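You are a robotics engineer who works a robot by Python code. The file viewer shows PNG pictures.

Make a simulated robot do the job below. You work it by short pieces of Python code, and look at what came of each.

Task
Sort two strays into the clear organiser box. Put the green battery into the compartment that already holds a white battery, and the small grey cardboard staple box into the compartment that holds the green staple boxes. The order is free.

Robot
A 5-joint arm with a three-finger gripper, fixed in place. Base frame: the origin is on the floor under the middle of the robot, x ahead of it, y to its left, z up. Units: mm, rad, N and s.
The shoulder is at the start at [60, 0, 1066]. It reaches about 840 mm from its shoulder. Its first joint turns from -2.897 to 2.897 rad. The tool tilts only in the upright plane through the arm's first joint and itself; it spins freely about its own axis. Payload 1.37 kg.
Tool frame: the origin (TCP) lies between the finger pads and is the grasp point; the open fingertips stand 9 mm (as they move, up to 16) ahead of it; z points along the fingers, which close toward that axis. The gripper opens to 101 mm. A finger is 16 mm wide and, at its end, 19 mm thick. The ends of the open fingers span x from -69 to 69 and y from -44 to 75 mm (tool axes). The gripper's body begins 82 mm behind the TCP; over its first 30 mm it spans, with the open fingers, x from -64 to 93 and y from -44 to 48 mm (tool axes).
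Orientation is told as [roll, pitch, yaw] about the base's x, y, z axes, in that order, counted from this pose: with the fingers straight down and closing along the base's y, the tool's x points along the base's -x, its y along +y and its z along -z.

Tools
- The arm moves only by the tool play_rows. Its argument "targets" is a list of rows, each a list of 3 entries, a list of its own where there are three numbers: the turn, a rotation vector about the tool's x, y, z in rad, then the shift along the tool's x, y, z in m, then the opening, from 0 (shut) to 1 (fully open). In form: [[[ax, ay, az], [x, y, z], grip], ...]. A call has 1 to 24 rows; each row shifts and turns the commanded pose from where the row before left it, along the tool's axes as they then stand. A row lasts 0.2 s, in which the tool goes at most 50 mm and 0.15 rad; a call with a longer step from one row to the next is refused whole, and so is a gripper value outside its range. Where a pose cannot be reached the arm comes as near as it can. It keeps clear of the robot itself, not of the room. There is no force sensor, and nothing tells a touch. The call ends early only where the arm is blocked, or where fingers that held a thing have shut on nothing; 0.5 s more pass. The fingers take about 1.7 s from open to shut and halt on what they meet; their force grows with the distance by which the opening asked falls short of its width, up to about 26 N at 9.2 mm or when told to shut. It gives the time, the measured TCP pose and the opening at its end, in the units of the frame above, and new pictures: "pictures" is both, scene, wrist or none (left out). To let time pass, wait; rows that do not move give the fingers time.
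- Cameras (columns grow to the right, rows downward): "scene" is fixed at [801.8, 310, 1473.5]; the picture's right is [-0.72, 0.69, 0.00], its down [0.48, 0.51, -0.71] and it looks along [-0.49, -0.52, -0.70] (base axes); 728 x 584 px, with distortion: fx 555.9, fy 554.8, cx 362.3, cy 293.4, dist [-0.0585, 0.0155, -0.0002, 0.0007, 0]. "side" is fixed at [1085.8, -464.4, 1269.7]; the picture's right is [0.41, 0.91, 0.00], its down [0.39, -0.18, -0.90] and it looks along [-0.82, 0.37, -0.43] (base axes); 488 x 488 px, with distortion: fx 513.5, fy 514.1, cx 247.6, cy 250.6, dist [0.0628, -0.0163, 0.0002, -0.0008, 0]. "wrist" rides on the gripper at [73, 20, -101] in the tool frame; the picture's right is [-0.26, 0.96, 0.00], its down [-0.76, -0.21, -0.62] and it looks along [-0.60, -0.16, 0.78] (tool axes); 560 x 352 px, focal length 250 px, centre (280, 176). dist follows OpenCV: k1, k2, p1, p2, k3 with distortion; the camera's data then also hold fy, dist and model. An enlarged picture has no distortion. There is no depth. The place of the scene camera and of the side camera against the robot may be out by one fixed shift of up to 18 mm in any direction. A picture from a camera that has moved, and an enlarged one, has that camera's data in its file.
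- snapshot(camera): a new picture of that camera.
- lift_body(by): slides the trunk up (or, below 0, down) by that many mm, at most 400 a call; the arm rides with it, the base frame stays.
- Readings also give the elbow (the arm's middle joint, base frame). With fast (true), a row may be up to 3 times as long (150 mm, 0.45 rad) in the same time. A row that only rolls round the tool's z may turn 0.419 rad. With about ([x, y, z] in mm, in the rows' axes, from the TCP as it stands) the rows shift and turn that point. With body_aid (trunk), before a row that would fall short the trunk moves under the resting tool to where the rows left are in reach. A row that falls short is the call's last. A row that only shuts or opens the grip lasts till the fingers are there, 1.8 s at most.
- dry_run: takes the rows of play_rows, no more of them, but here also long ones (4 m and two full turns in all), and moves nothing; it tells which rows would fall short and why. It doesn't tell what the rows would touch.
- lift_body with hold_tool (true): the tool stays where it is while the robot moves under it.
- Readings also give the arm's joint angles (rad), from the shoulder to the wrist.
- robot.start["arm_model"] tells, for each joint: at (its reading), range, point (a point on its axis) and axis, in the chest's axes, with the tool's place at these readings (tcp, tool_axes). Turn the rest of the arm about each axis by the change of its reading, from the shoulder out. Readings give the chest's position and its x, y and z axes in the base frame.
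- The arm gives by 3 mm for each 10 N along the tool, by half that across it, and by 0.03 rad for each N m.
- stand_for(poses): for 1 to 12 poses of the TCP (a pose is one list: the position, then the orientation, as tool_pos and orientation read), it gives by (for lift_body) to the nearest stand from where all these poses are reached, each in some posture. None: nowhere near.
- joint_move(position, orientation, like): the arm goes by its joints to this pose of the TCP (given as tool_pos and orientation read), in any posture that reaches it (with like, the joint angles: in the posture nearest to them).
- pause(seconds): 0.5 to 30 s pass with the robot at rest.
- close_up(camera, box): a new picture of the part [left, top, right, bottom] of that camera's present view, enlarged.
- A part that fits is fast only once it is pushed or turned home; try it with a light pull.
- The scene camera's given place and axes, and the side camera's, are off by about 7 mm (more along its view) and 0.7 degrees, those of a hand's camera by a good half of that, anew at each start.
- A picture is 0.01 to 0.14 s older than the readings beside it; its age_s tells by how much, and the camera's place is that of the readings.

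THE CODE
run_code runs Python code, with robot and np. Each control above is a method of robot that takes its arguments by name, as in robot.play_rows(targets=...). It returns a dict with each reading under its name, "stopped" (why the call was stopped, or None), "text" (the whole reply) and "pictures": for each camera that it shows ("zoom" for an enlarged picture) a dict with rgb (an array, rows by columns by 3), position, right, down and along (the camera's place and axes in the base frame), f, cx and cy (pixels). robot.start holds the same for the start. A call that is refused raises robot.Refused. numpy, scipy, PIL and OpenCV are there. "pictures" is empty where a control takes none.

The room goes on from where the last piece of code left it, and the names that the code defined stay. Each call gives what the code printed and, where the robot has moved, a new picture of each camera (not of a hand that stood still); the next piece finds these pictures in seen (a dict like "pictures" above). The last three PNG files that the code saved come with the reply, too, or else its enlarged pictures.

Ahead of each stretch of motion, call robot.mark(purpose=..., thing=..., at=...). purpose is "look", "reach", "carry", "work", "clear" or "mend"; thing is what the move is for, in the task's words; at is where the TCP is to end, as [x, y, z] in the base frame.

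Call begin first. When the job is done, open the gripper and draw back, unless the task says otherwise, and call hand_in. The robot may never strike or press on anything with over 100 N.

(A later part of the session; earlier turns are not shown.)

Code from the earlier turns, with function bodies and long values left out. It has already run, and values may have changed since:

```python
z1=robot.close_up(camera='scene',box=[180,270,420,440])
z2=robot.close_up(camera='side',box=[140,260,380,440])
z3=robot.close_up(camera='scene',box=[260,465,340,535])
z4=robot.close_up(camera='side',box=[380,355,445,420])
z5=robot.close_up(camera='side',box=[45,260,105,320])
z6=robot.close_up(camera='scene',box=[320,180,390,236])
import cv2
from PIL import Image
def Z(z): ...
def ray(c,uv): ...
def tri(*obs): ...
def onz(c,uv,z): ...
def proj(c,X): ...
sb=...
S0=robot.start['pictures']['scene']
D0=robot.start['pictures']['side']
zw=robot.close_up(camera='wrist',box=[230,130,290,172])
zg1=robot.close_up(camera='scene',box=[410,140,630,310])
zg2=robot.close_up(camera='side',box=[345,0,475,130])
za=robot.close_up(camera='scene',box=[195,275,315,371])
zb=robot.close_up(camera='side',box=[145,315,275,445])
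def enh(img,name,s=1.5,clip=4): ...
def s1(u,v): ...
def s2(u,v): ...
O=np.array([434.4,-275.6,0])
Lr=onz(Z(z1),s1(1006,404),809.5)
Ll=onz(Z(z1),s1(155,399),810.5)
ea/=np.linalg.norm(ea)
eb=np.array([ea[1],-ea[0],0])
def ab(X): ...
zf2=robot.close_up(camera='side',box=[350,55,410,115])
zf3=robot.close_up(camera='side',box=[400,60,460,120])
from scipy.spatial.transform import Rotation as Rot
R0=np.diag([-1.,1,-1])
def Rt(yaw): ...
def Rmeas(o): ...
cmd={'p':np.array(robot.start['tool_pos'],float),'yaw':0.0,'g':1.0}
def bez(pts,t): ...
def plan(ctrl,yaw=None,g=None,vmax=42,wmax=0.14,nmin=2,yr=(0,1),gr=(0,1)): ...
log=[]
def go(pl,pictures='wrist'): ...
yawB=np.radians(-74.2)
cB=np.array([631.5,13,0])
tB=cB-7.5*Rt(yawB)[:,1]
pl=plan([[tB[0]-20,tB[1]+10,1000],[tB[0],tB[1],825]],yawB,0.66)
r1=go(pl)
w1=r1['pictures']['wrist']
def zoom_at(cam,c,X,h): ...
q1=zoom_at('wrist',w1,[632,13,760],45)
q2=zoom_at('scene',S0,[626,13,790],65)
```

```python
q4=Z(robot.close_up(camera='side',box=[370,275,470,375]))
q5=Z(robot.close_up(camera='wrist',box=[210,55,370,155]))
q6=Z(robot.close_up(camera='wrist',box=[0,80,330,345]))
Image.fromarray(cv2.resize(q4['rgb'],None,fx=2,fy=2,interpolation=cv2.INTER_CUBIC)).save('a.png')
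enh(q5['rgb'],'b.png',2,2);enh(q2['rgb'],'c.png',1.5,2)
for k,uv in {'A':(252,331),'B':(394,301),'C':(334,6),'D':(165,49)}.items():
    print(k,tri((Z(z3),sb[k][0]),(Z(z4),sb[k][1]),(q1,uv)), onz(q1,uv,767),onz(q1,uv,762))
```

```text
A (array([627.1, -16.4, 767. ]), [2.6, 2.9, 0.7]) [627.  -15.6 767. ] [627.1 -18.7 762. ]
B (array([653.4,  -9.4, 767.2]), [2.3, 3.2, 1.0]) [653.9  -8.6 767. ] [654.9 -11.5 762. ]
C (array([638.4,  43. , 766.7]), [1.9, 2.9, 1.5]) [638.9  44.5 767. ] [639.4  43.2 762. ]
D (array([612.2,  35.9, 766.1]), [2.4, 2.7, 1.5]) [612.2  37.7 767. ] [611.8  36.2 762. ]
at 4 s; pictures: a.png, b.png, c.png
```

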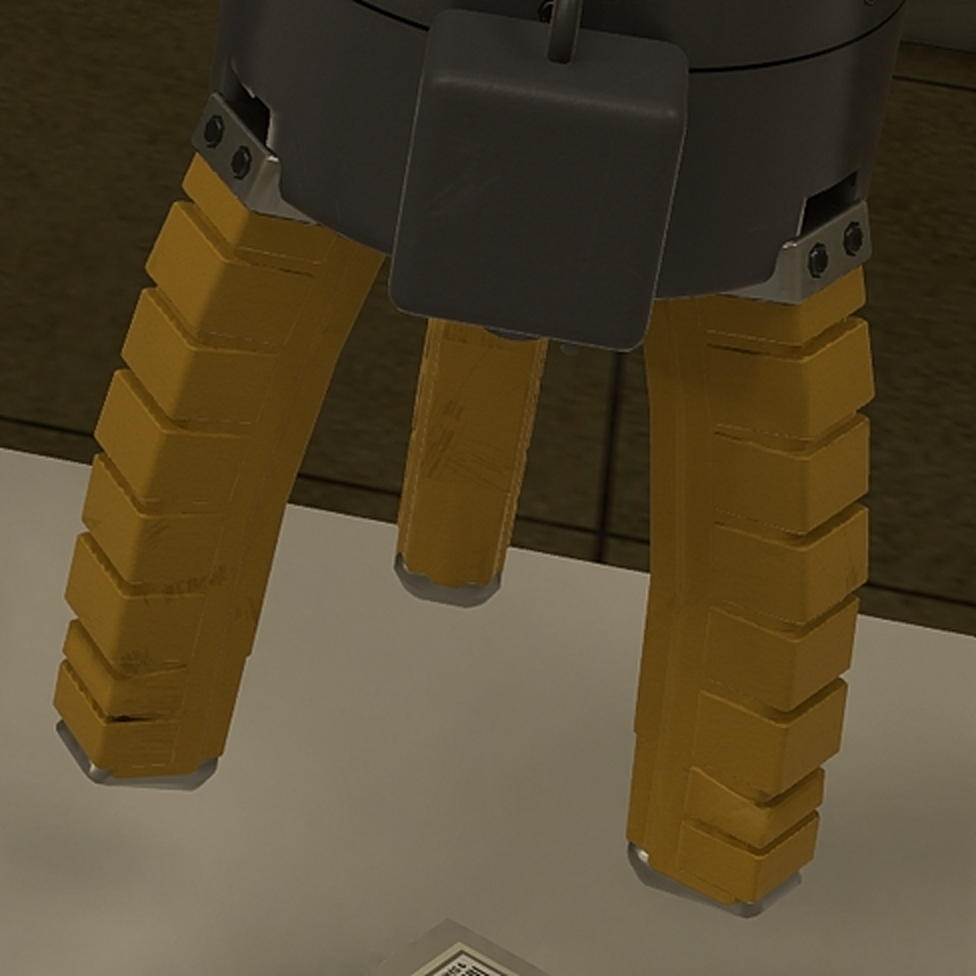

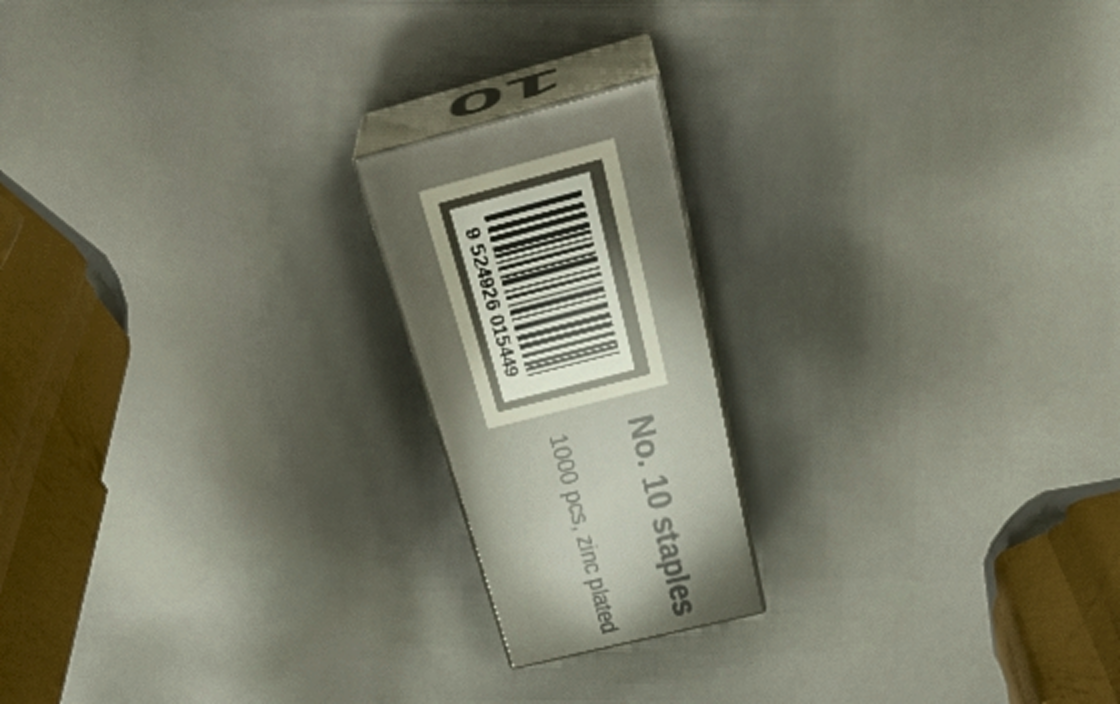

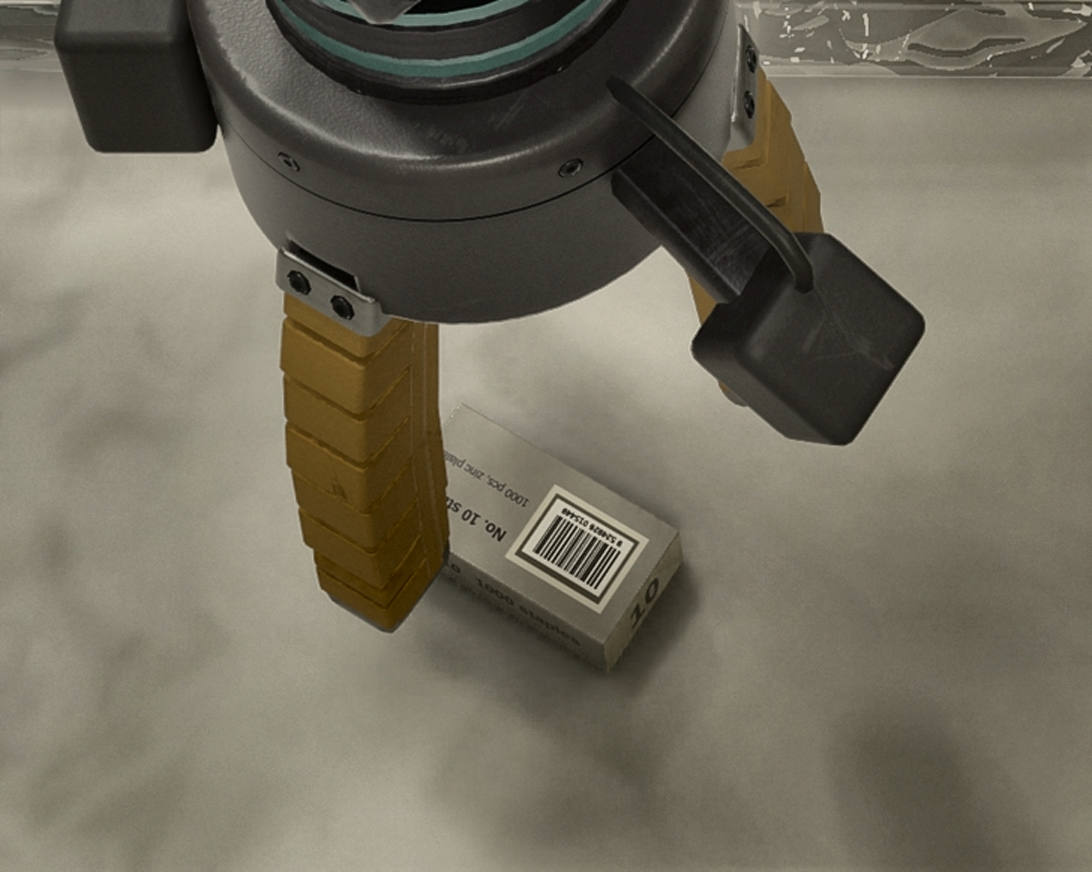

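```python
from scipy.optimize import least_squares
poses={0:robot.start,1:r1}
def nd(c): return {k:v for k,v in c.items() if k!='rgb'}
obs=[] # (camname, cam, uv, key, pose)
for k,(a,b) in sb.items(): obs+=[('scene',Z(z3),a,k,0),('side',Z(z4),b,k,0)]
for k,uv in {'A':(166,214),'C':(394,200),'D':(339,124)}.items(): obs.append(('wrist',Z(zw),uv,k,0))
for k,uv in {'A':(513,667),'B':(765,610),'C':(659,75),'D':(354,159),'Cb':(648,34)}.items(): obs.append(('wrist',q5,s2(*uv),k,1))
obs+=[('scene',Z(z6),(241,298),'nub',0),('side',Z(z5),(173,289),'nub',0)]
for i,(a,b) in enumerate([((288,212),(122,224)),((248,355),(247,258)),((331,296),(216,205)),((400,431),(352,202)),((335,499),(357,267)),((396,212),(124,199)),((461,337),(257,189))]):
    obs+=[('scene',Z(za),a,'g%d'%i,0),('side',Z(zb),b,'g%d'%i,0)]
for k,a,b in [('d1',(310,95),(91,209)),('d2',(482,96),(137,147)),('lr',(672,270),(314,118))]: obs+=[('scene',Z(z1),a,k,0),('side',Z(z2),b,k,0)]
def fo(cn,c,pose,F,name,l,r):
    if l: obs.append((cn,c,l,(name,F,-1),pose))
    if r: obs.append((cn,c,r,(name,F,1),pose))
fo('scene',Z(zg1),0,1,'scr',(560,158),(580,143));fo('scene',Z(zg1),0,3,'scr',(232,93),(246,112));fo('side',Z(zg2),0,3,'scr',(277,139),(300,139))
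fo('scene',q2,1,1,'scr',s1(298,282),s1(343,307));fo('scene',q2,1,2,'scr',s1(749,103),s1(752,58))
fo('side',q4,1,3,'scr',s2(213,130),s2(240,161));fo('side',q4,1,1,'scr',s2(818,260),s2(853,239))
fo('side',q4,1,3,'tip1',s2(54,703),s2(103,769));fo('side',q4,1,1,'tip1',s2(760,906),s2(814,860));fo('scene',q2,1,1,'tip1',s1(320,586),s1(388,628))
PH={1:np.radians(90),2:np.radians(-30),3:np.radians(210)}
def corr(cn,c,V,pose=None):
    c=dict(c);w=V[cn+'R'];t=V[cn+'T']
    if cn=='wrist':
        R=Rmeas((poses[pose] if not isinstance(pose,dict) else pose)['orientation']);w=R@w;t=R@t
        if not isinstance(pose,dict): t=t+V.get('pe%d'%pose,0)
    else: t=t+V['shift']
    M=Rot.from_rotvec(w/1000).as_matrix()
    c['position']=c['position']+t
    for k in('right','down','along'): c[k]=M@c[k]
    return c
def pt(key,pose,V):
    if isinstance(key,str): return V[key]
    n,F,s=key;rho,tau,z=V[n];e=np.array([np.cos(PH[F]),np.sin(PH[F]),0]);t=-np.cross([0,0,1],e)
    return np.array(poses[pose]['tool_pos'])+V['pe%d'%pose]+Rmeas(poses[pose]['orientation'])@(rho*e+s*tau*t+[0,0,z])
def BA(extra=lambda V:[]):
    V0={k:np.zeros(3) for k in['sceneR','sceneT','sideR','sideT','wristR','wristT','shift']+['pe%d'%p for p in poses]}
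    for cn,c,uv,k,p in obs:
        if isinstance(k,str):
            if k not in V0: V0[k]=tri(*[(o[1],o[2]) for o in obs if o[3]==k])[0]
        else: V0[k[0]]=np.array([48,4,-85.]) if k[0]=='scr' else np.array([50,7,10.])
    keys=list(V0)
    def un(x): return dict(zip(keys,x.reshape(-1,3)))
    def res(x):
        V=un(x);r=[]
        for cn,c,uv,k,p in obs:
            cc=corr(cn,c,V,p);X=pt(k,p,V);d=np.linalg.norm(X-cc['position'])
            sig=0.25 if k in('A','B','C','D') else 0.6
            r+=list((proj(cc,X)-uv)/c['f']*d/sig)
        for k,s in [('sceneR',8),('sideR',8),('wristR',4.5),('sceneT',5),('sideT',5),('wristT',2.5),('shift',8)]+[('pe%d'%p,0.6) for p in poses]: r+=list(V[k]/s)
        tz=(V['Bb'][2]+V['Cb'][2])/2
        r+=[(V['nub'][2]-7.1-tz)/0.6,(V['d1'][2]-V['d2'][2])/1,(V['d1'][2]-V['lr'][2])/1]+extra(V)
        return np.array(r)
    s=least_squares(res,np.concatenate([V0[k] for k in keys]),loss='soft_l1')
    V=un(s.x);sd=un(np.sqrt(np.diag(np.linalg.inv(s.jac.T@s.jac))))
    for k in keys: print(k,V[k],sd[k])
    print('rms',np.sqrt(np.mean(s.fun**2)),[(obs[i//2][0],obs[i//2][3],round(s.fun[i],1)) for i in range(2*len(obs)) if abs(s.fun[i])>2])
    return V
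V=BA()
```

```text
sceneR [-4.2 -4.1 -8. ] [1.8 2.5 3.4]
sceneT [-2.6 -4.2 -3.5] [3.9 4.3 4.1]
sideR [ 2.5 -1.6  0.2] [3.1 2.3 3.8]
sideT [1.  2.9 2.5] [3.8 4.4 4.2]
wristR [1.9 2.9 3.3] [3.1 2.5 3.8]
wristT [-7.5 -2.4 -0.1] [0.6 0.7 2.4]
shift [-3.7 -1.8 -1.6] [4.  4.4 4.6]
pe0 [ 0.  -0.6  0.4] [0.6 0.8 0.7]
pe1 [-0.   0.6 -0.3] [0.6 0.8 0.7]
A [626.1 -18.5 773. ] [0.8 0.9 2.8]
B [651.7 -11.6 773. ] [0.8 0.9 2.8]
C [637.5  39.7 773.1] [0.7 0.9 2.9]
D [612.1  32.7 772.8] [0.7 0.9 2.9]
Bb [651.9 -11.5 760.2] [0.9 1.  2.9]
Cb [637.6  39.7 759.6] [0.8 1.  2.9]
nub [ 154.7 -422.6  767. ] [3.2 2.7 2.9]
g0 [ 493.8 -306.6  788.1] [1.7 1.6 3. ]
g1 [ 532.9 -269.7  788.5] [1.5 1.5 3. ]
g2 [ 504.  -270.7  791.7] [1.6 1.5 3. ]
g3 [ 519.  -220.   788.4] [1.4 1.3 2.9]
g4 [ 538.4 -226.   772.5] [1.4 1.4 3. ]
g5 [ 465.2 -297.   775.8] [1.8 1.6 3. ]
g6 [ 481.1 -245.6  775.8] [1.6 1.4 2.9]
d1 [ 431.4 -274.   812.4] [1.8 1.7 2.9]
d2 [ 360.1 -209.2  812.1] [1.8 1.6 2.9]
lr [376.7 -47.8 811.9] [1.5 1.3 2.9]
scr [  45.4    4.4 -101.1] [0.3 0.2 2.6]
tip1 [56.2  7.7 -3.7] [0.4 0.3 2.7]
rms 0.6329564180747742 [('scene', 'd1', np.float64(3.6))]
at 4 s; pictures: none, as the robot has not moved
```

```python
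fo('side',Z(zf3),0,3,'tip0',(95,434),(140,436));fo('side',Z(zf2),0,2,'tip0',None,(138,385));fo('side',Z(zf3),0,1,'tip0',(325,353),None)
ex=lambda V:[(V['tip0'][2]-9)/0.3]
V=BA(ex)
cs=corr('side',q4,V);R=Rmeas(r1['orientation']);p=np.array(r1['tool_pos'])
def on_finger(c,uv,F,tau,r):
    R=Rmeas(r['orientation']);p=np.array(r['tool_pos'])
    o,d=ray(c,uv);o=R.T@(o-p);d=R.T@d
    e=np.array([np.cos(PH[F]),np.sin(PH[F]),0]);t=-np.cross([0,0,1],e)
    X=o+d*(tau-o@t)/(d@t);return np.array([X@e,X[2]])
for n,uv,F,tau in [('F1 cap low outer',(748,917),1,-5),('F1 cap low inner',(643,884),1,-4),('F1 pad end',(627,840),1,-6),('F3 cap inner',(195,790),3,4),('F3 pad end',(222,755),3,6),('F3 cap outer',(100,785),3,5),('F3 step',(250,656),3,6),('F3 out mid',(165,420),3,8),('F3 out top',(210,260),3,8)]:
    print(n,on_finger(cs,s2(*uv),F,tau,r1))
```

```text
sceneR [-4.8 -3.8 -7.8] [1.7 2.5 3.1]
sceneT [-2.9 -4.1 -5. ] [3.9 4.3 4.5]
sideR [ 1.6 -1.5  1.2] [2.6 2.1 2.8]
sideT [1.3 3.  1.5] [3.8 4.3 4.3]
wristR [2.5 4.2 3.1] [3.1 2.4 3.7]
wristT [-7.5 -2.4  6.7] [0.6 0.7 1.3]
shift [-3.3 -1.6 -7.4] [4.  4.3 4.6]
pe0 [ 0.  -0.5  0.5] [0.6 0.7 0.8]
pe1 [-0.   0.5 -0.4] [0.6 0.7 0.8]
A [626.  -18.7 765.4] [0.8 0.8 1.2]
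B [651.7 -11.8 765.4] [0.8 0.8 1.2]
C [637.4  39.5 765.4] [0.7 0.8 1.2]
D [611.9  32.5 765.2] [0.7 0.8 1.1]
Bb [651.8 -11.7 752.7] [0.9 0.9 1.4]
Cb [637.5  39.5 752. ] [0.8 0.9 1.3]
nub [ 154.  -423.6  759.4] [3.2 2.2 1.4]
g0 [ 493.6 -307.1  780.6] [1.7 1.5 1.6]
g1 [ 532.8 -270.1  781. ] [1.5 1.4 1.6]
g2 [ 503.8 -271.2  784.2] [1.6 1.4 1.6]
g3 [ 518.8 -220.5  780.9] [1.4 1.2 1.4]
g4 [ 538.3 -226.5  765. ] [1.4 1.2 1.5]
g5 [ 465.  -297.5  768.3] [1.7 1.4 1.5]
g6 [ 480.9 -246.1  768.3] [1.6 1.3 1.4]
d1 [ 431.1 -274.6  804.9] [1.7 1.5 1.3]
d2 [ 359.8 -209.7  804.6] [1.8 1.3 1.3]
lr [376.3 -48.2 804.4] [1.4 1.1 1.3]
scr [ 45.4   4.4 -93.7] [0.3 0.2 0.6]
tip1 [56.2  7.7  3.8] [0.4 0.3 0.7]
tip0 [65.  4.  9.] [0.5 0.4 0.3]
rms 0.6625656640041804 [('scene', 'd1', np.float64(3.6))]
F1 cap low outer [54.7  8.7]
F1 cap low inner [38.5 13.2]
F1 pad end [35.9  6. ]
F3 cap inner [38.  13.1]
F3 pad end [35.7  5.7]
F3 cap outer [53.6  9.4]
F3 step [ 33.7 -11.5]
F3 out mid [ 53. -55.]
F3 out top [ 49.7 -80.5]
at 4 s; pictures: none, as the robot has not moved
```

```python
pl=plan([cmd['p']+[-0.3,-0.8,-56.5]],np.radians(-74.5),0.60,vmax=22)
r2=go(pl)
q7=Z(robot.close_up(camera='side',box=[365,335,460,430]))
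Image.fromarray(cv2.resize(q7['rgb'],None,fx=2,fy=2,interpolation=cv2.INTER_CUBIC)).save('a.png')
```

```text
t: 5.2
tool_pos: [625.5, 8.3, 770.4]
orientation: [-0.002, 0.0, -1.301]
grip_width: 58.3
joint angles: [-0.014, 1.267, 0.0, 0.941, 0.0, 0.935, 1.314]
elbow: [393.6, 6.8, 1134.6]
joints allow a turn about the tool's z of: [1.571, -4.189]
trunk travel left (down, up): [-465.0, 125.0]
chest position: [1.0, 1.4, 1065.7]
chest axes: [[1.0, 0.0, -0.0006], [0.0, 1.0, -0.0007], [0.0006, 0.0007, 1.0]]
cmd {'p': array([624. ,  10.2, 768.5]), 'yaw': np.float64(-1.3002702927357754), 'g': 0.6} stopped None
at 5 s; pictures: scene, wrist, side, a.png
```

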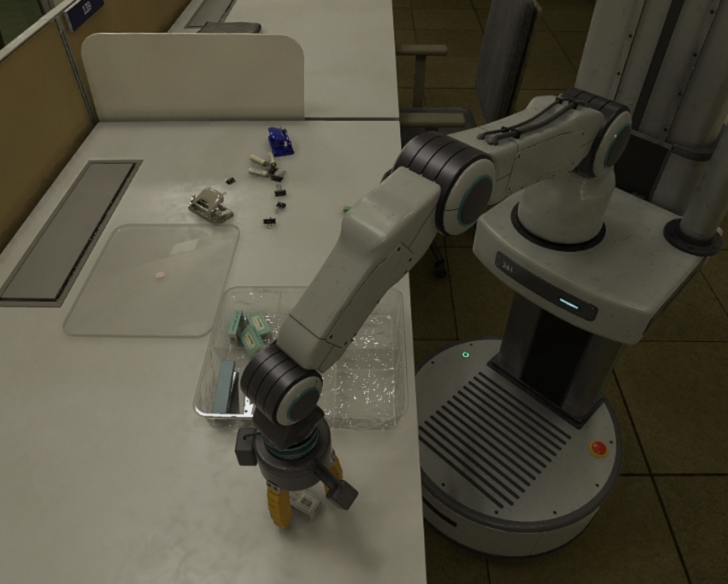

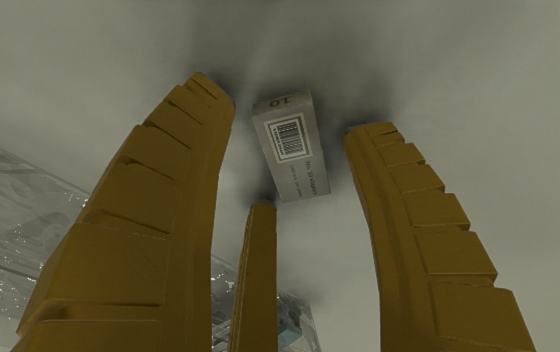

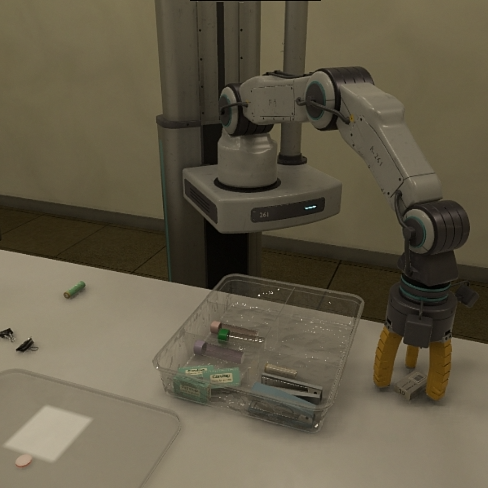

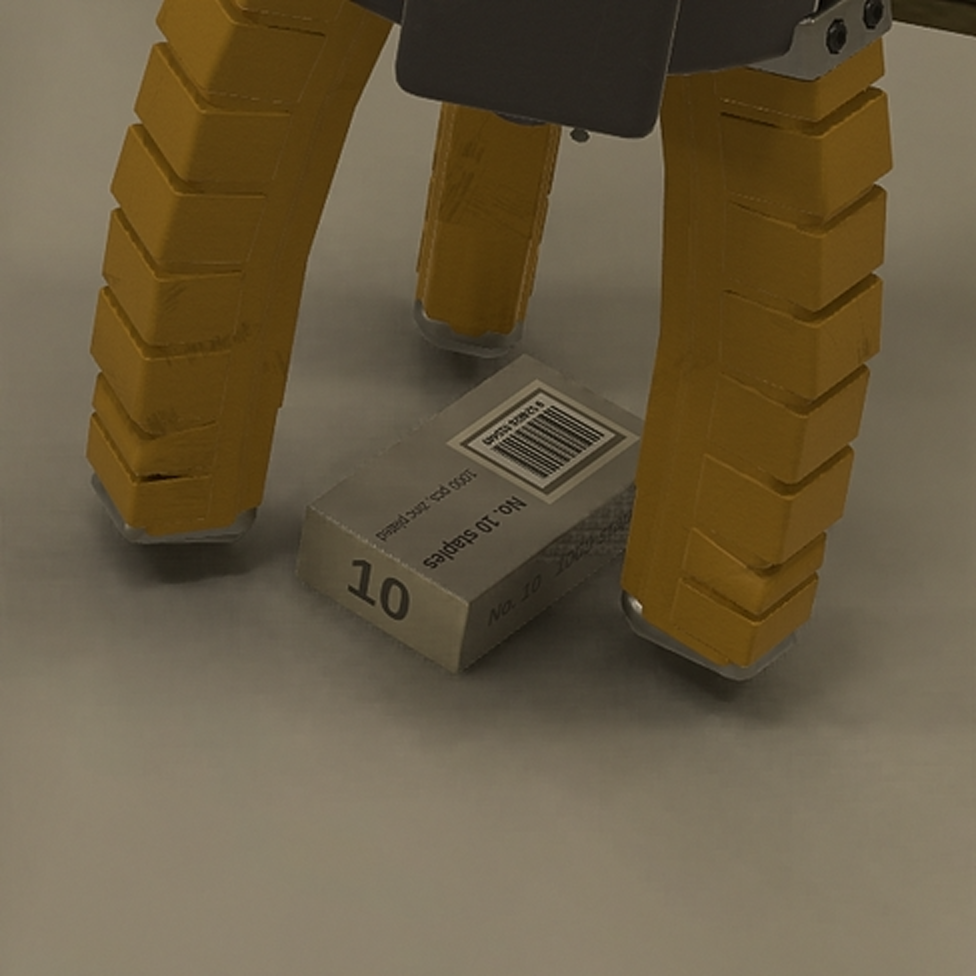

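```python
rows=[[[0,0,0],[0,-0.0005,0.0012],0.5],[[0,0,0],[0,0,0],0.33]]
r3=go((rows,{'p':cmd['p']+Rt(cmd['yaw'])@[0,-0.5,1.2],'g':0.33}))
q8=Z(robot.close_up(camera='side',box=[365,335,460,430]))
q9=Z(robot.close_up(camera='wrist',box=[160,70,420,233]))
Image.fromarray(cv2.resize(q8['rgb'],None,fx=2,fy=2,interpolation=cv2.INTER_CUBIC)).save('a.png');enh(q9['rgb'],'b.png',2,2);
```

```text
t: 5.9
tool_pos: [625.7, 8.4, 769.0]
orientation: [-0.002, 0.0, -1.301]
grip_width: 35.4
joint angles: [-0.014, 1.269, 0.0, 0.941, 0.0, 0.934, 1.314]
elbow: [393.6, 6.8, 1134.6]
joints allow a turn about the tool's z of: [1.571, -4.189]
trunk travel left (down, up): [-465.0, 125.0]
chest position: [0.9, 1.4, 1065.7]
chest axes: [[1.0, 0.0, -0.0004], [0.0, 1.0, -0.0007], [0.0004, 0.0007, 1.0]]
cmd {'p': array([623.5,  10. , 767.3]), 'yaw': np.float64(-1.3002702927357754), 'g': 0.33} stopped None
at 6 s; pictures: scene, wrist, side, a.png, b.png
```

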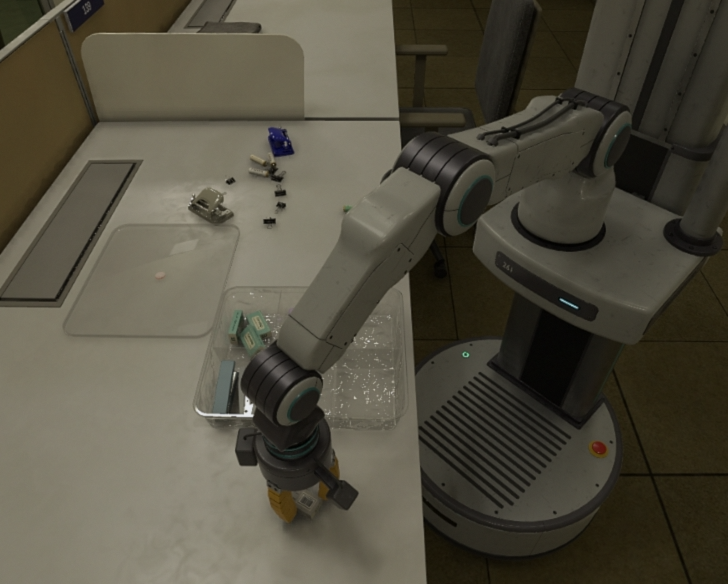

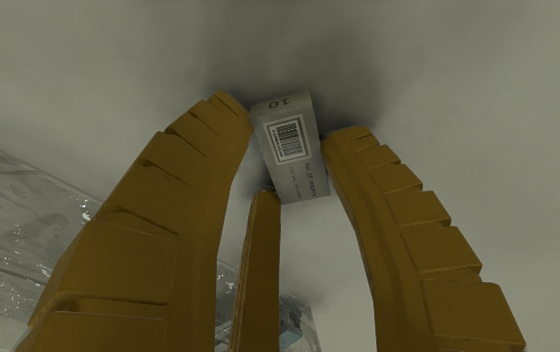

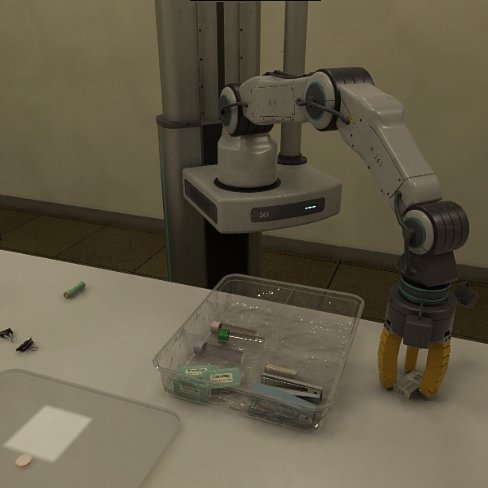

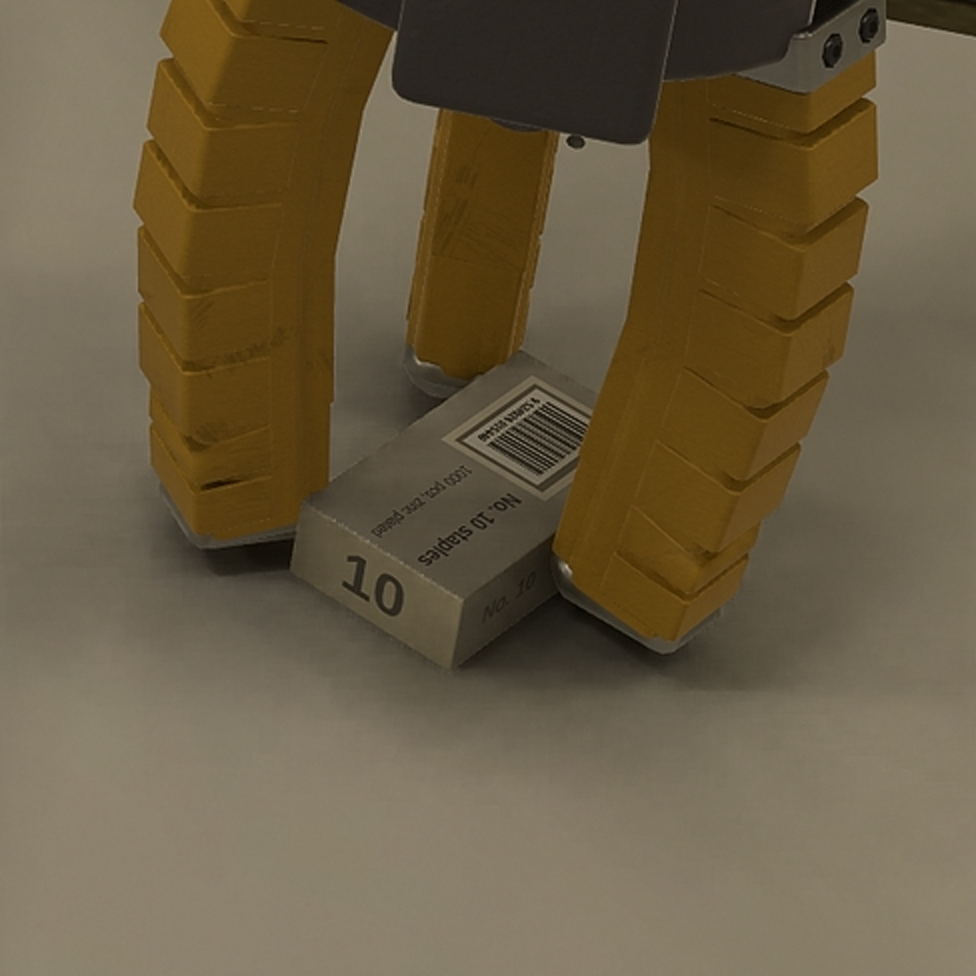

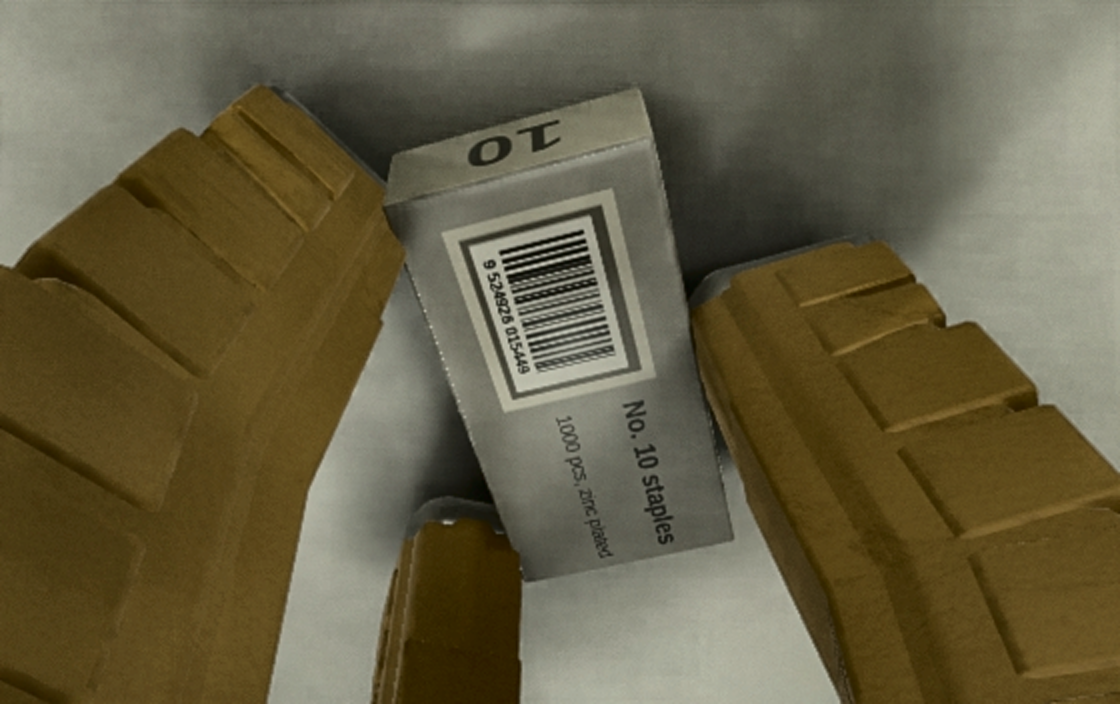

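```python
poses[3]=r3
for k,a,b in [('A3',(524,581),(301,502)),('B3',(734,539),(464,602)),('D3',(384,207),(521,351))]: obs+=[('wrist',q9,s2(*a),k,3),('side',q8,s2(*b),k,3)]
ex=lambda V:[(V['tip0'][2]-9)/0.3]+[(V[k+'3'][2]-V[k][2])/0.3 for k in 'ABD']+[(np.linalg.norm(V['A3']-V['D3'])-np.linalg.norm(V['A']-V['D']))/0.2]
import io,contextlib
with contextlib.redirect_stdout(io.StringIO()) as f: V=BA(ex)
print([ (k,V[k]) for k in ('wristT','wristR','Bb','Cb','nub','d1','d2','lr','A3','B3','D3')])
CS=lambda c:corr('scene',c,V);CD=lambda c:corr('side',c,V)
zt=V['d1'][2];O=V['d1']*[1,1,0]
Lr=onz(CS(Z(z1)),s1(1006,404),zt);Ll=onz(CS(Z(z1)),s1(155,399),zt)
ea=(Lr-Ll)*[1,1,0];ea/=np.linalg.norm(ea);eb=np.array([ea[1],-ea[0],0]);angA=np.arctan2(ea[1],ea[0]);print(np.degrees(angA))
def AB(a,b,z): return O+a*ea+b*eb+[0,0,z]
for n,uv,z in [('Ll',(155,399),zt),('Lr',(1006,404),zt),('d1far',(465,142),zt),('d2far',(723,144),zt),('d2near',(698,720),zt),('cross2',(712,403),zt),('longbot',(600,492),754.5),('farbot',(600,249),754.5),('farrim',(500,128),812),('leftrim',(138,399),812)]:
    print(n,ab(onz(CS(Z(z1)),s1(*uv),z)))
for i in range(7): print(i,ab(V['g%d'%i]))
for n,uv,z in [('stand',(243,211),781),('stand',(203,354),781),('flat',(308,245),768.3),('lean',(271,362),768.3),('lean back',(428,436),771),('lean low',(363,507),755)]: print(n,ab(onz(CS(Z(za)),uv,z)))
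cs=CD(q8)
for n,uv,F,tau in [('F1 cap low outer',(666,654),1,-5),('F1 cap low inner',(568,598),1,-4),('F1 pad end',(553,555),1,-6),('o',(680,640),1,-8),('o',(735,490),1,-8),('o',(782,350),1,-8),('o',(808,170),1,-8),('F3 cap outer',(203,549),3,5),('o',(185,380),3,8),('o',(183,230),3,8)]:
    print(n,on_finger(cs,s2(*uv),F,tau,r3))
R=Rmeas(r3['orientation'])
for k in('A3','B3','D3'): print(k,R.T@(V[k]-r3['tool_pos']))
```

```text
[('wristT', array([-7.4, -2.3,  6.8])), ('wristR', array([2.5, 3.5, 3.6])), ('Bb', array([652. , -11.9, 752.8])), ('Cb', array([637.7,  39.3, 752.1])), ('nub', array([ 154.3, -423.8,  759.5])), ('d1', array([ 431.3, -274.8,  805. ])), ('d2', array([ 359.9, -209.9,  804.7])), ('lr', array([376.5, -48.4, 804.4])), ('A3', array([625.6, -19.7, 765.6])), ('B3', array([651.6, -12.5, 765.5])), ('D3', array([611.7,  31.7, 765.4]))]
135.19276271209816
Ll [-91.4 122.3 805. ]
Lr [197.9 122.3 805. ]
d1far [ -0.4  -3.4 805. ]
d2far [ 96.5  -3.  805. ]
d2near [ 99.8 247.2 805. ]
cross2 [ 98.2 122.6 805. ]
longbot [ 56.5 121.7 754.5]
farbot [ 47.3   3.8 754.5]
farrim [ 13.4  -3.9 812. ]
leftrim [-94.6 128.1 812. ]
0 [-67.3  21.  780.7]
1 [-69.   74.8 781.2]
2 [-49.2  53.7 784.4]
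3 [-24.1 100.2 781.1]
4 [-42.1 109.7 765.1]
5 [-40.2   7.6 768.5]
6 [-15.2  55.3 768.4]
stand [-80.1  19.4 781. ]
stand [-81.5  73.  781. ]
flat [-63.4  20.6 768.3]
lean [-66.4  64.7 768.3]
lean back [-18.8  93.  771. ]
lean low [-36.9 104.7 755. ]
F1 cap low outer [38.4 12.1]
F1 cap low inner [22.3 13.4]
F1 pad end [20.   6.2]
o [41.4  5.9]
o [ 44.9 -22.3]
o [ 47.4 -47.3]
o [ 46.  -75.7]
F3 cap outer [40.1 11.6]
o [ 48.2 -21.8]
o [ 51.7 -47.9]
A3 [-27.   -7.6   3.4]
B3 [-27.   19.4   3.4]
D3 [26.2 -7.3  3.6]
at 6 s; pictures: none, as the robot has not moved
```

```python
off=np.array(r3['tool_pos'])-cmd['p']
tG=AB(-54,56,802);print(tG)
h=tG-off
pl=plan([cmd['p']+[0,0,175],[h[0],h[1],925],[h[0],h[1],843]],vmax=40)
print(len(pl[0]));print(np.array([ab(q) for q in pl[2]]))
print(robot.dry_run(targets=pl[0])['text'])
robot.mark(purpose='carry',thing='small grey cardboard staple box',at=[float(x) for x in tG])
r4=go(pl)
q10=zoom_at('side',CD(D0),tG+[0,0,10],75)
q11=zoom_at('scene',CS(S0),tG,55)
q12=Z(robot.close_up(camera='wrist',box=[120,30,440,231]))
enh(q10['rgb'],'a.png',2,2);enh(q11['rgb'],'b.png',1.5,2);enh(q12['rgb'],'c.png',2,2);
```

```text
[ 509.1 -273.1  802. ]
14
[[ 64.4 337.5 767.3]
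 [ 64.3 337.4 772.7]
 [ 63.7 336.  789. ]
 [ 61.  329.3 815.1]
 [ 53.4 310.7 847.3]
 [ 42.3 283.8 871.7]
 [ 29.4 252.2 888.3]
 [ 15.4 218.2 898.2]
 [  1.1 183.3 902.5]
 [-13.4 148.1 901.6]
 [-27.6 113.4 895. ]
 [-41.   80.8 881. ]
 [-48.7  61.9 863.3]
 [-51.1  56.  848.4]
 [-51.3  55.6 843. ]]
every row is in reach
t: 9.6
tool_pos: [507.3, -273.5, 841.7]
orientation: [-0.002, 0.002, -1.301]
grip_width: 35.1
joint angles: [0.55, 0.988, 0.0, 1.293, 0.0, 0.862, 0.75]
elbow: [315.4, -155.9, 1223.5]
joints allow a turn about the tool's z of: [2.269, -3.665]
trunk travel left (down, up): [-465.0, 125.0]
chest position: [0.2, 0.1, 1065.3]
chest axes: [[1.0, 0.0, -0.0002], [0.0, 1.0, 0.0001], [0.0002, -0.0001, 1.0]]
cmd {'p': array([ 506.9, -271.5,  843. ]), 'yaw': np.float64(-1.3002702927357754), 'g': 0.33} stopped None
at 10 s; pictures: scene, wrist, side, a.png, b.png, c.png
```

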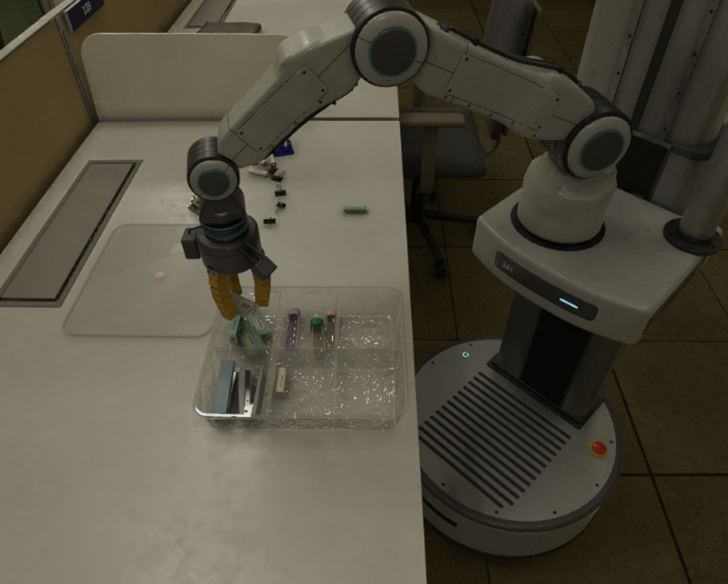

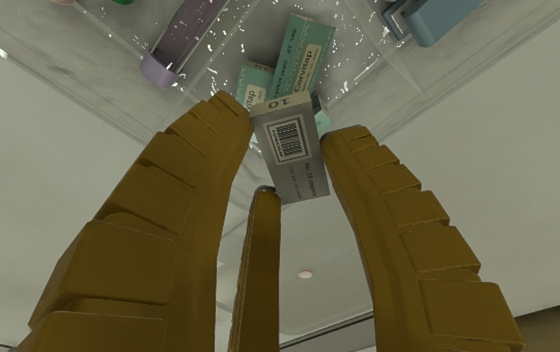

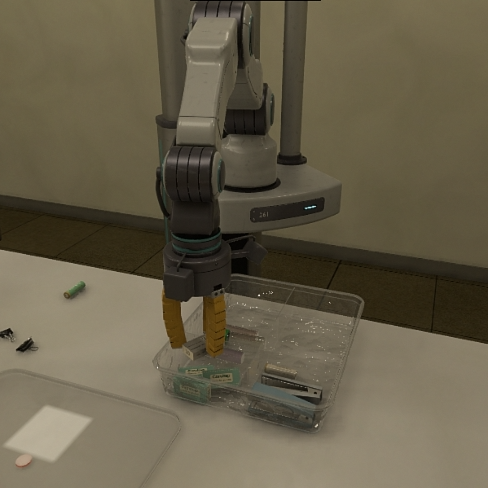

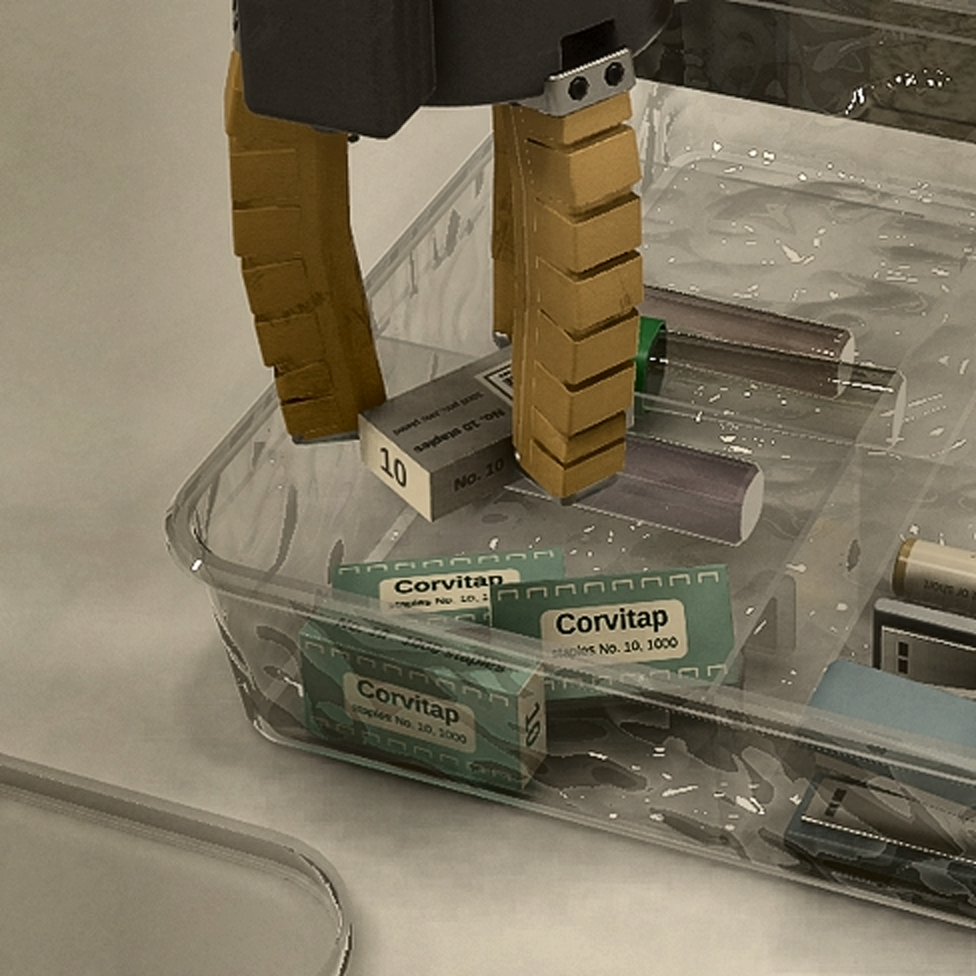

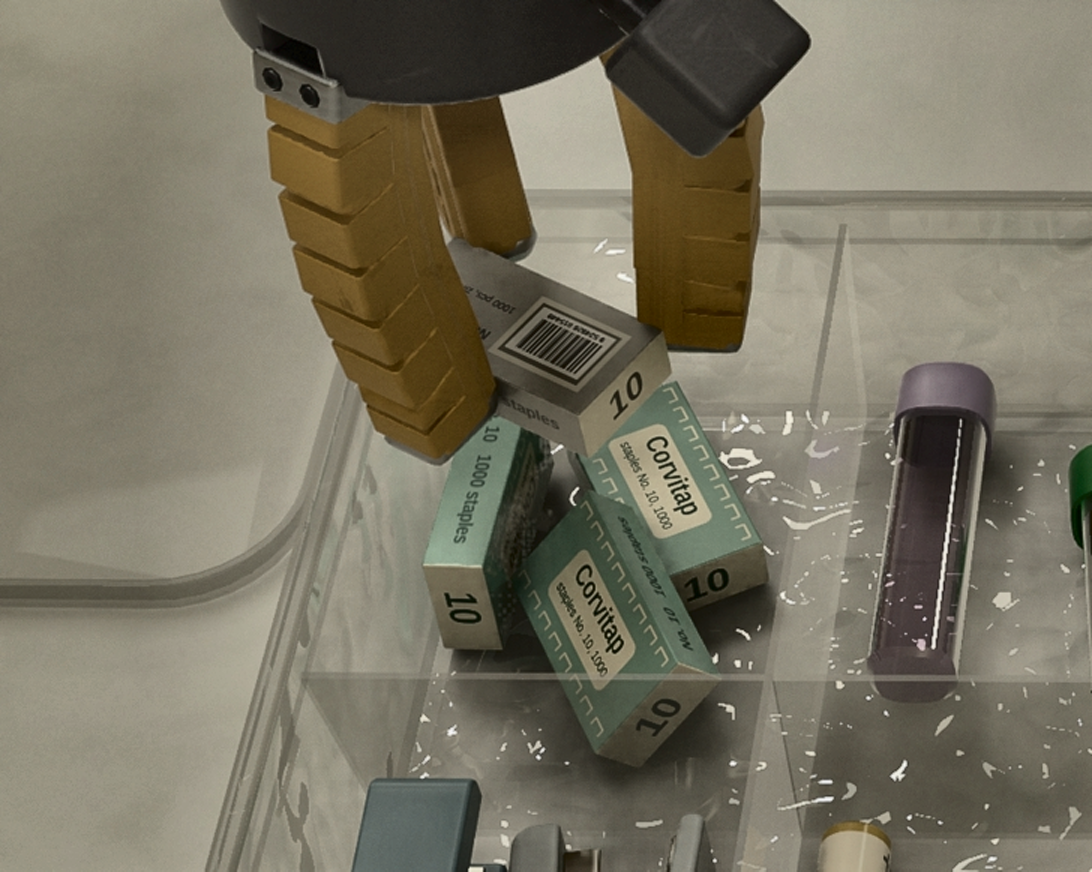

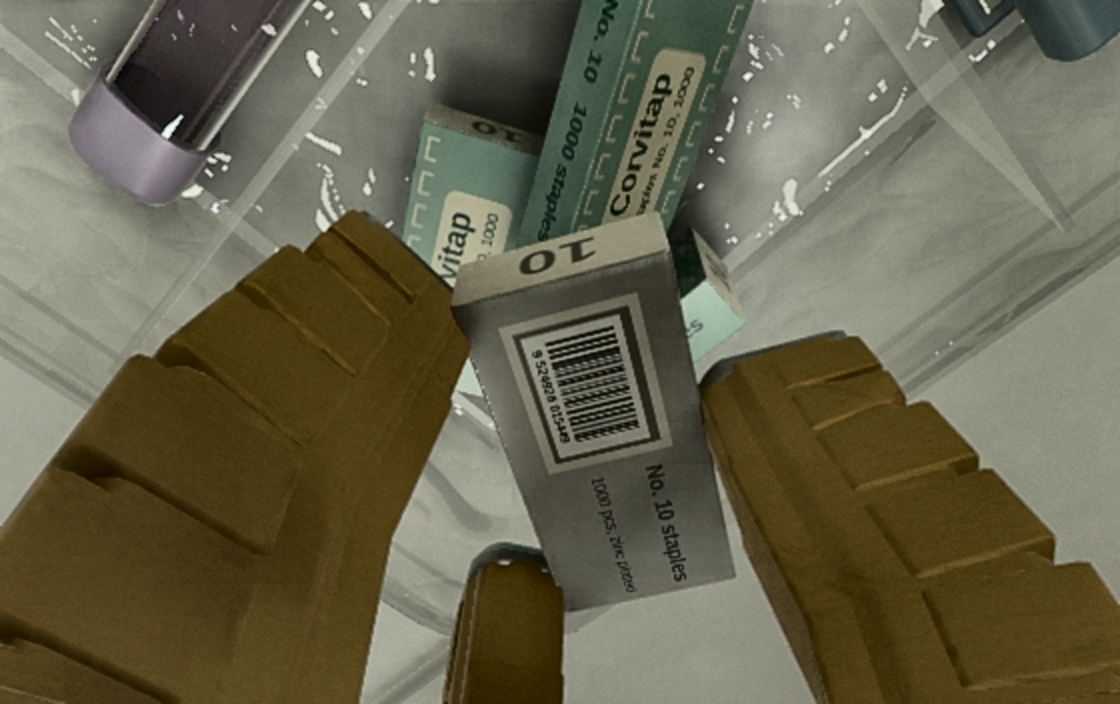

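```python
cw=corr('wrist',q12,V,r4)
print('tcp',ab(np.array(r4['tool_pos'])))
X,e=tri((CS(q11),s1(455,238)),(CD(q10),s2(359,412)),(cw,s2(566,611)));print('A',ab(X),e)
X,e=tri((CD(q10),s2(428,472)),(cw,s2(735,577)));print('B',ab(X),e)
print('Bb',ab(onz(CD(q10),s2(431,521),X[2]-13)))
X,e=tri((CS(q11),s1(580,417)),(cw,s2(668,250)));print('C',ab(X),e)
X,e=tri((CS(q11),s1(662,332)),(cw,s2(452,306)));print('D',ab(X),e)
print('scr',ab(tri((CS(q11),s1(272,78)),(CD(q10),s2(578,88)))[0]));poses[4]=r4;V['pe4']=np.zeros(3);print(ab(pt(('scr',1,-1),4,V)))
print('g6',ab(onz(cw,s2(423,121),768.4)),'g1',ab(onz(cw,s2(708,281),781)),'Ll',ab(onz(cw,s2(1063,228),805)),'d1',ab(onz(cw,s2(395,0),805)),ab(onz(cw,s2(170,300),805)))
print('F2 outer',ab(onz(CS(q11),s1(741,349),r4['tool_pos'][2]-10)),'F1 outer',ab(onz(CS(q11),s1(385,441),r4['tool_pos'][2]-10)))
```

```text
tcp [-53.   54.5 841.7]
A [-71.4  34.7 839. ] [0.5, 0.4, 0.5]
B [-84.3  57.4 838.4] [0.3, 0.3]
Bb [-83.6  56.9 825.4]
C [-38.6  83.8 837.9] [0.1, 0.1]
D [-25.4  61.2 838.7] [0.1, 0.1]
scr [-78.3  91.2 934.6]
[-79.6  91.8 935.3]
g6 [-14.5  54.8 768.4] g1 [-69.2  74.1 781. ] Ll [-90.4 121.8 805. ] d1 [  0.1  74.3 805. ] [ -0.3  15.6 805. ]
F2 outer [-10.9  59.  831.7] F1 outer [-78.   84.8 831.7]
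at 10 s; pictures: none, as the robot has not moved
```

```python
pl=plan([cmd['p']+1.5*eb+[0,0,-40.3]],vmax=14)
r5=go(pl,None)
robot.mark(purpose='clear',thing='small grey cardboard staple box',at=[float(x) for x in r5['tool_pos']])
r6=go(([[[0,0,0],[0,0,0],0.44]],{'g':0.44}))
q10=zoom_at('side',CD(D0),tG+[0,0,0],60)
q11=zoom_at('scene',CS(S0),tG,55)
enh(q10['rgb'],'a.png',2,2);enh(q11['rgb'],'b.png',1.5,2);
```

```text
t: 10.8
tool_pos: [507.0, -271.4, 802.8]
orientation: [-0.002, 0.002, -1.301]
grip_width: 35.1
joint angles: [0.545, 1.063, 0.0, 1.288, 0.0, 0.791, 0.756]
elbow: [323.7, -162.1, 1201.4]
joints allow a turn about the tool's z of: [2.094, -3.665]
trunk travel left (down, up): [-465.0, 125.0]
chest position: [0.3, 0.1, 1065.3]
chest axes: [[1.0, 0.0, -0.0002], [0.0, 1.0, 0.0001], [0.0002, -0.0001, 1.0]]
cmd {'p': array([ 508. , -270.4,  802.7]), 'yaw': np.float64(-1.3002702927357754), 'g': 0.33} stopped None
t: 11.6
tool_pos: [507.2, -271.3, 802.3]
orientation: [-0.002, 0.002, -1.301]
grip_width: 43.8
joint angles: [0.545, 1.065, 0.0, 1.286, 0.0, 0.791, 0.756]
elbow: [323.7, -162.1, 1201.4]
joints allow a turn about the tool's z of: [2.094, -3.665]
trunk travel left (down, up): [-465.0, 125.0]
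chest position: [0.2, 0.1, 1065.3]
chest axes: [[1.0, 0.0, -0.0002], [0.0, 1.0, 0.0001], [0.0002, -0.0001, 1.0]]
cmd {'p': array([ 508. , -270.4,  802.7]), 'yaw': np.float64(-1.3002702927357754), 'g': 0.44} stopped None
at 12 s; pictures: scene, wrist, side, a.png, b.png
```

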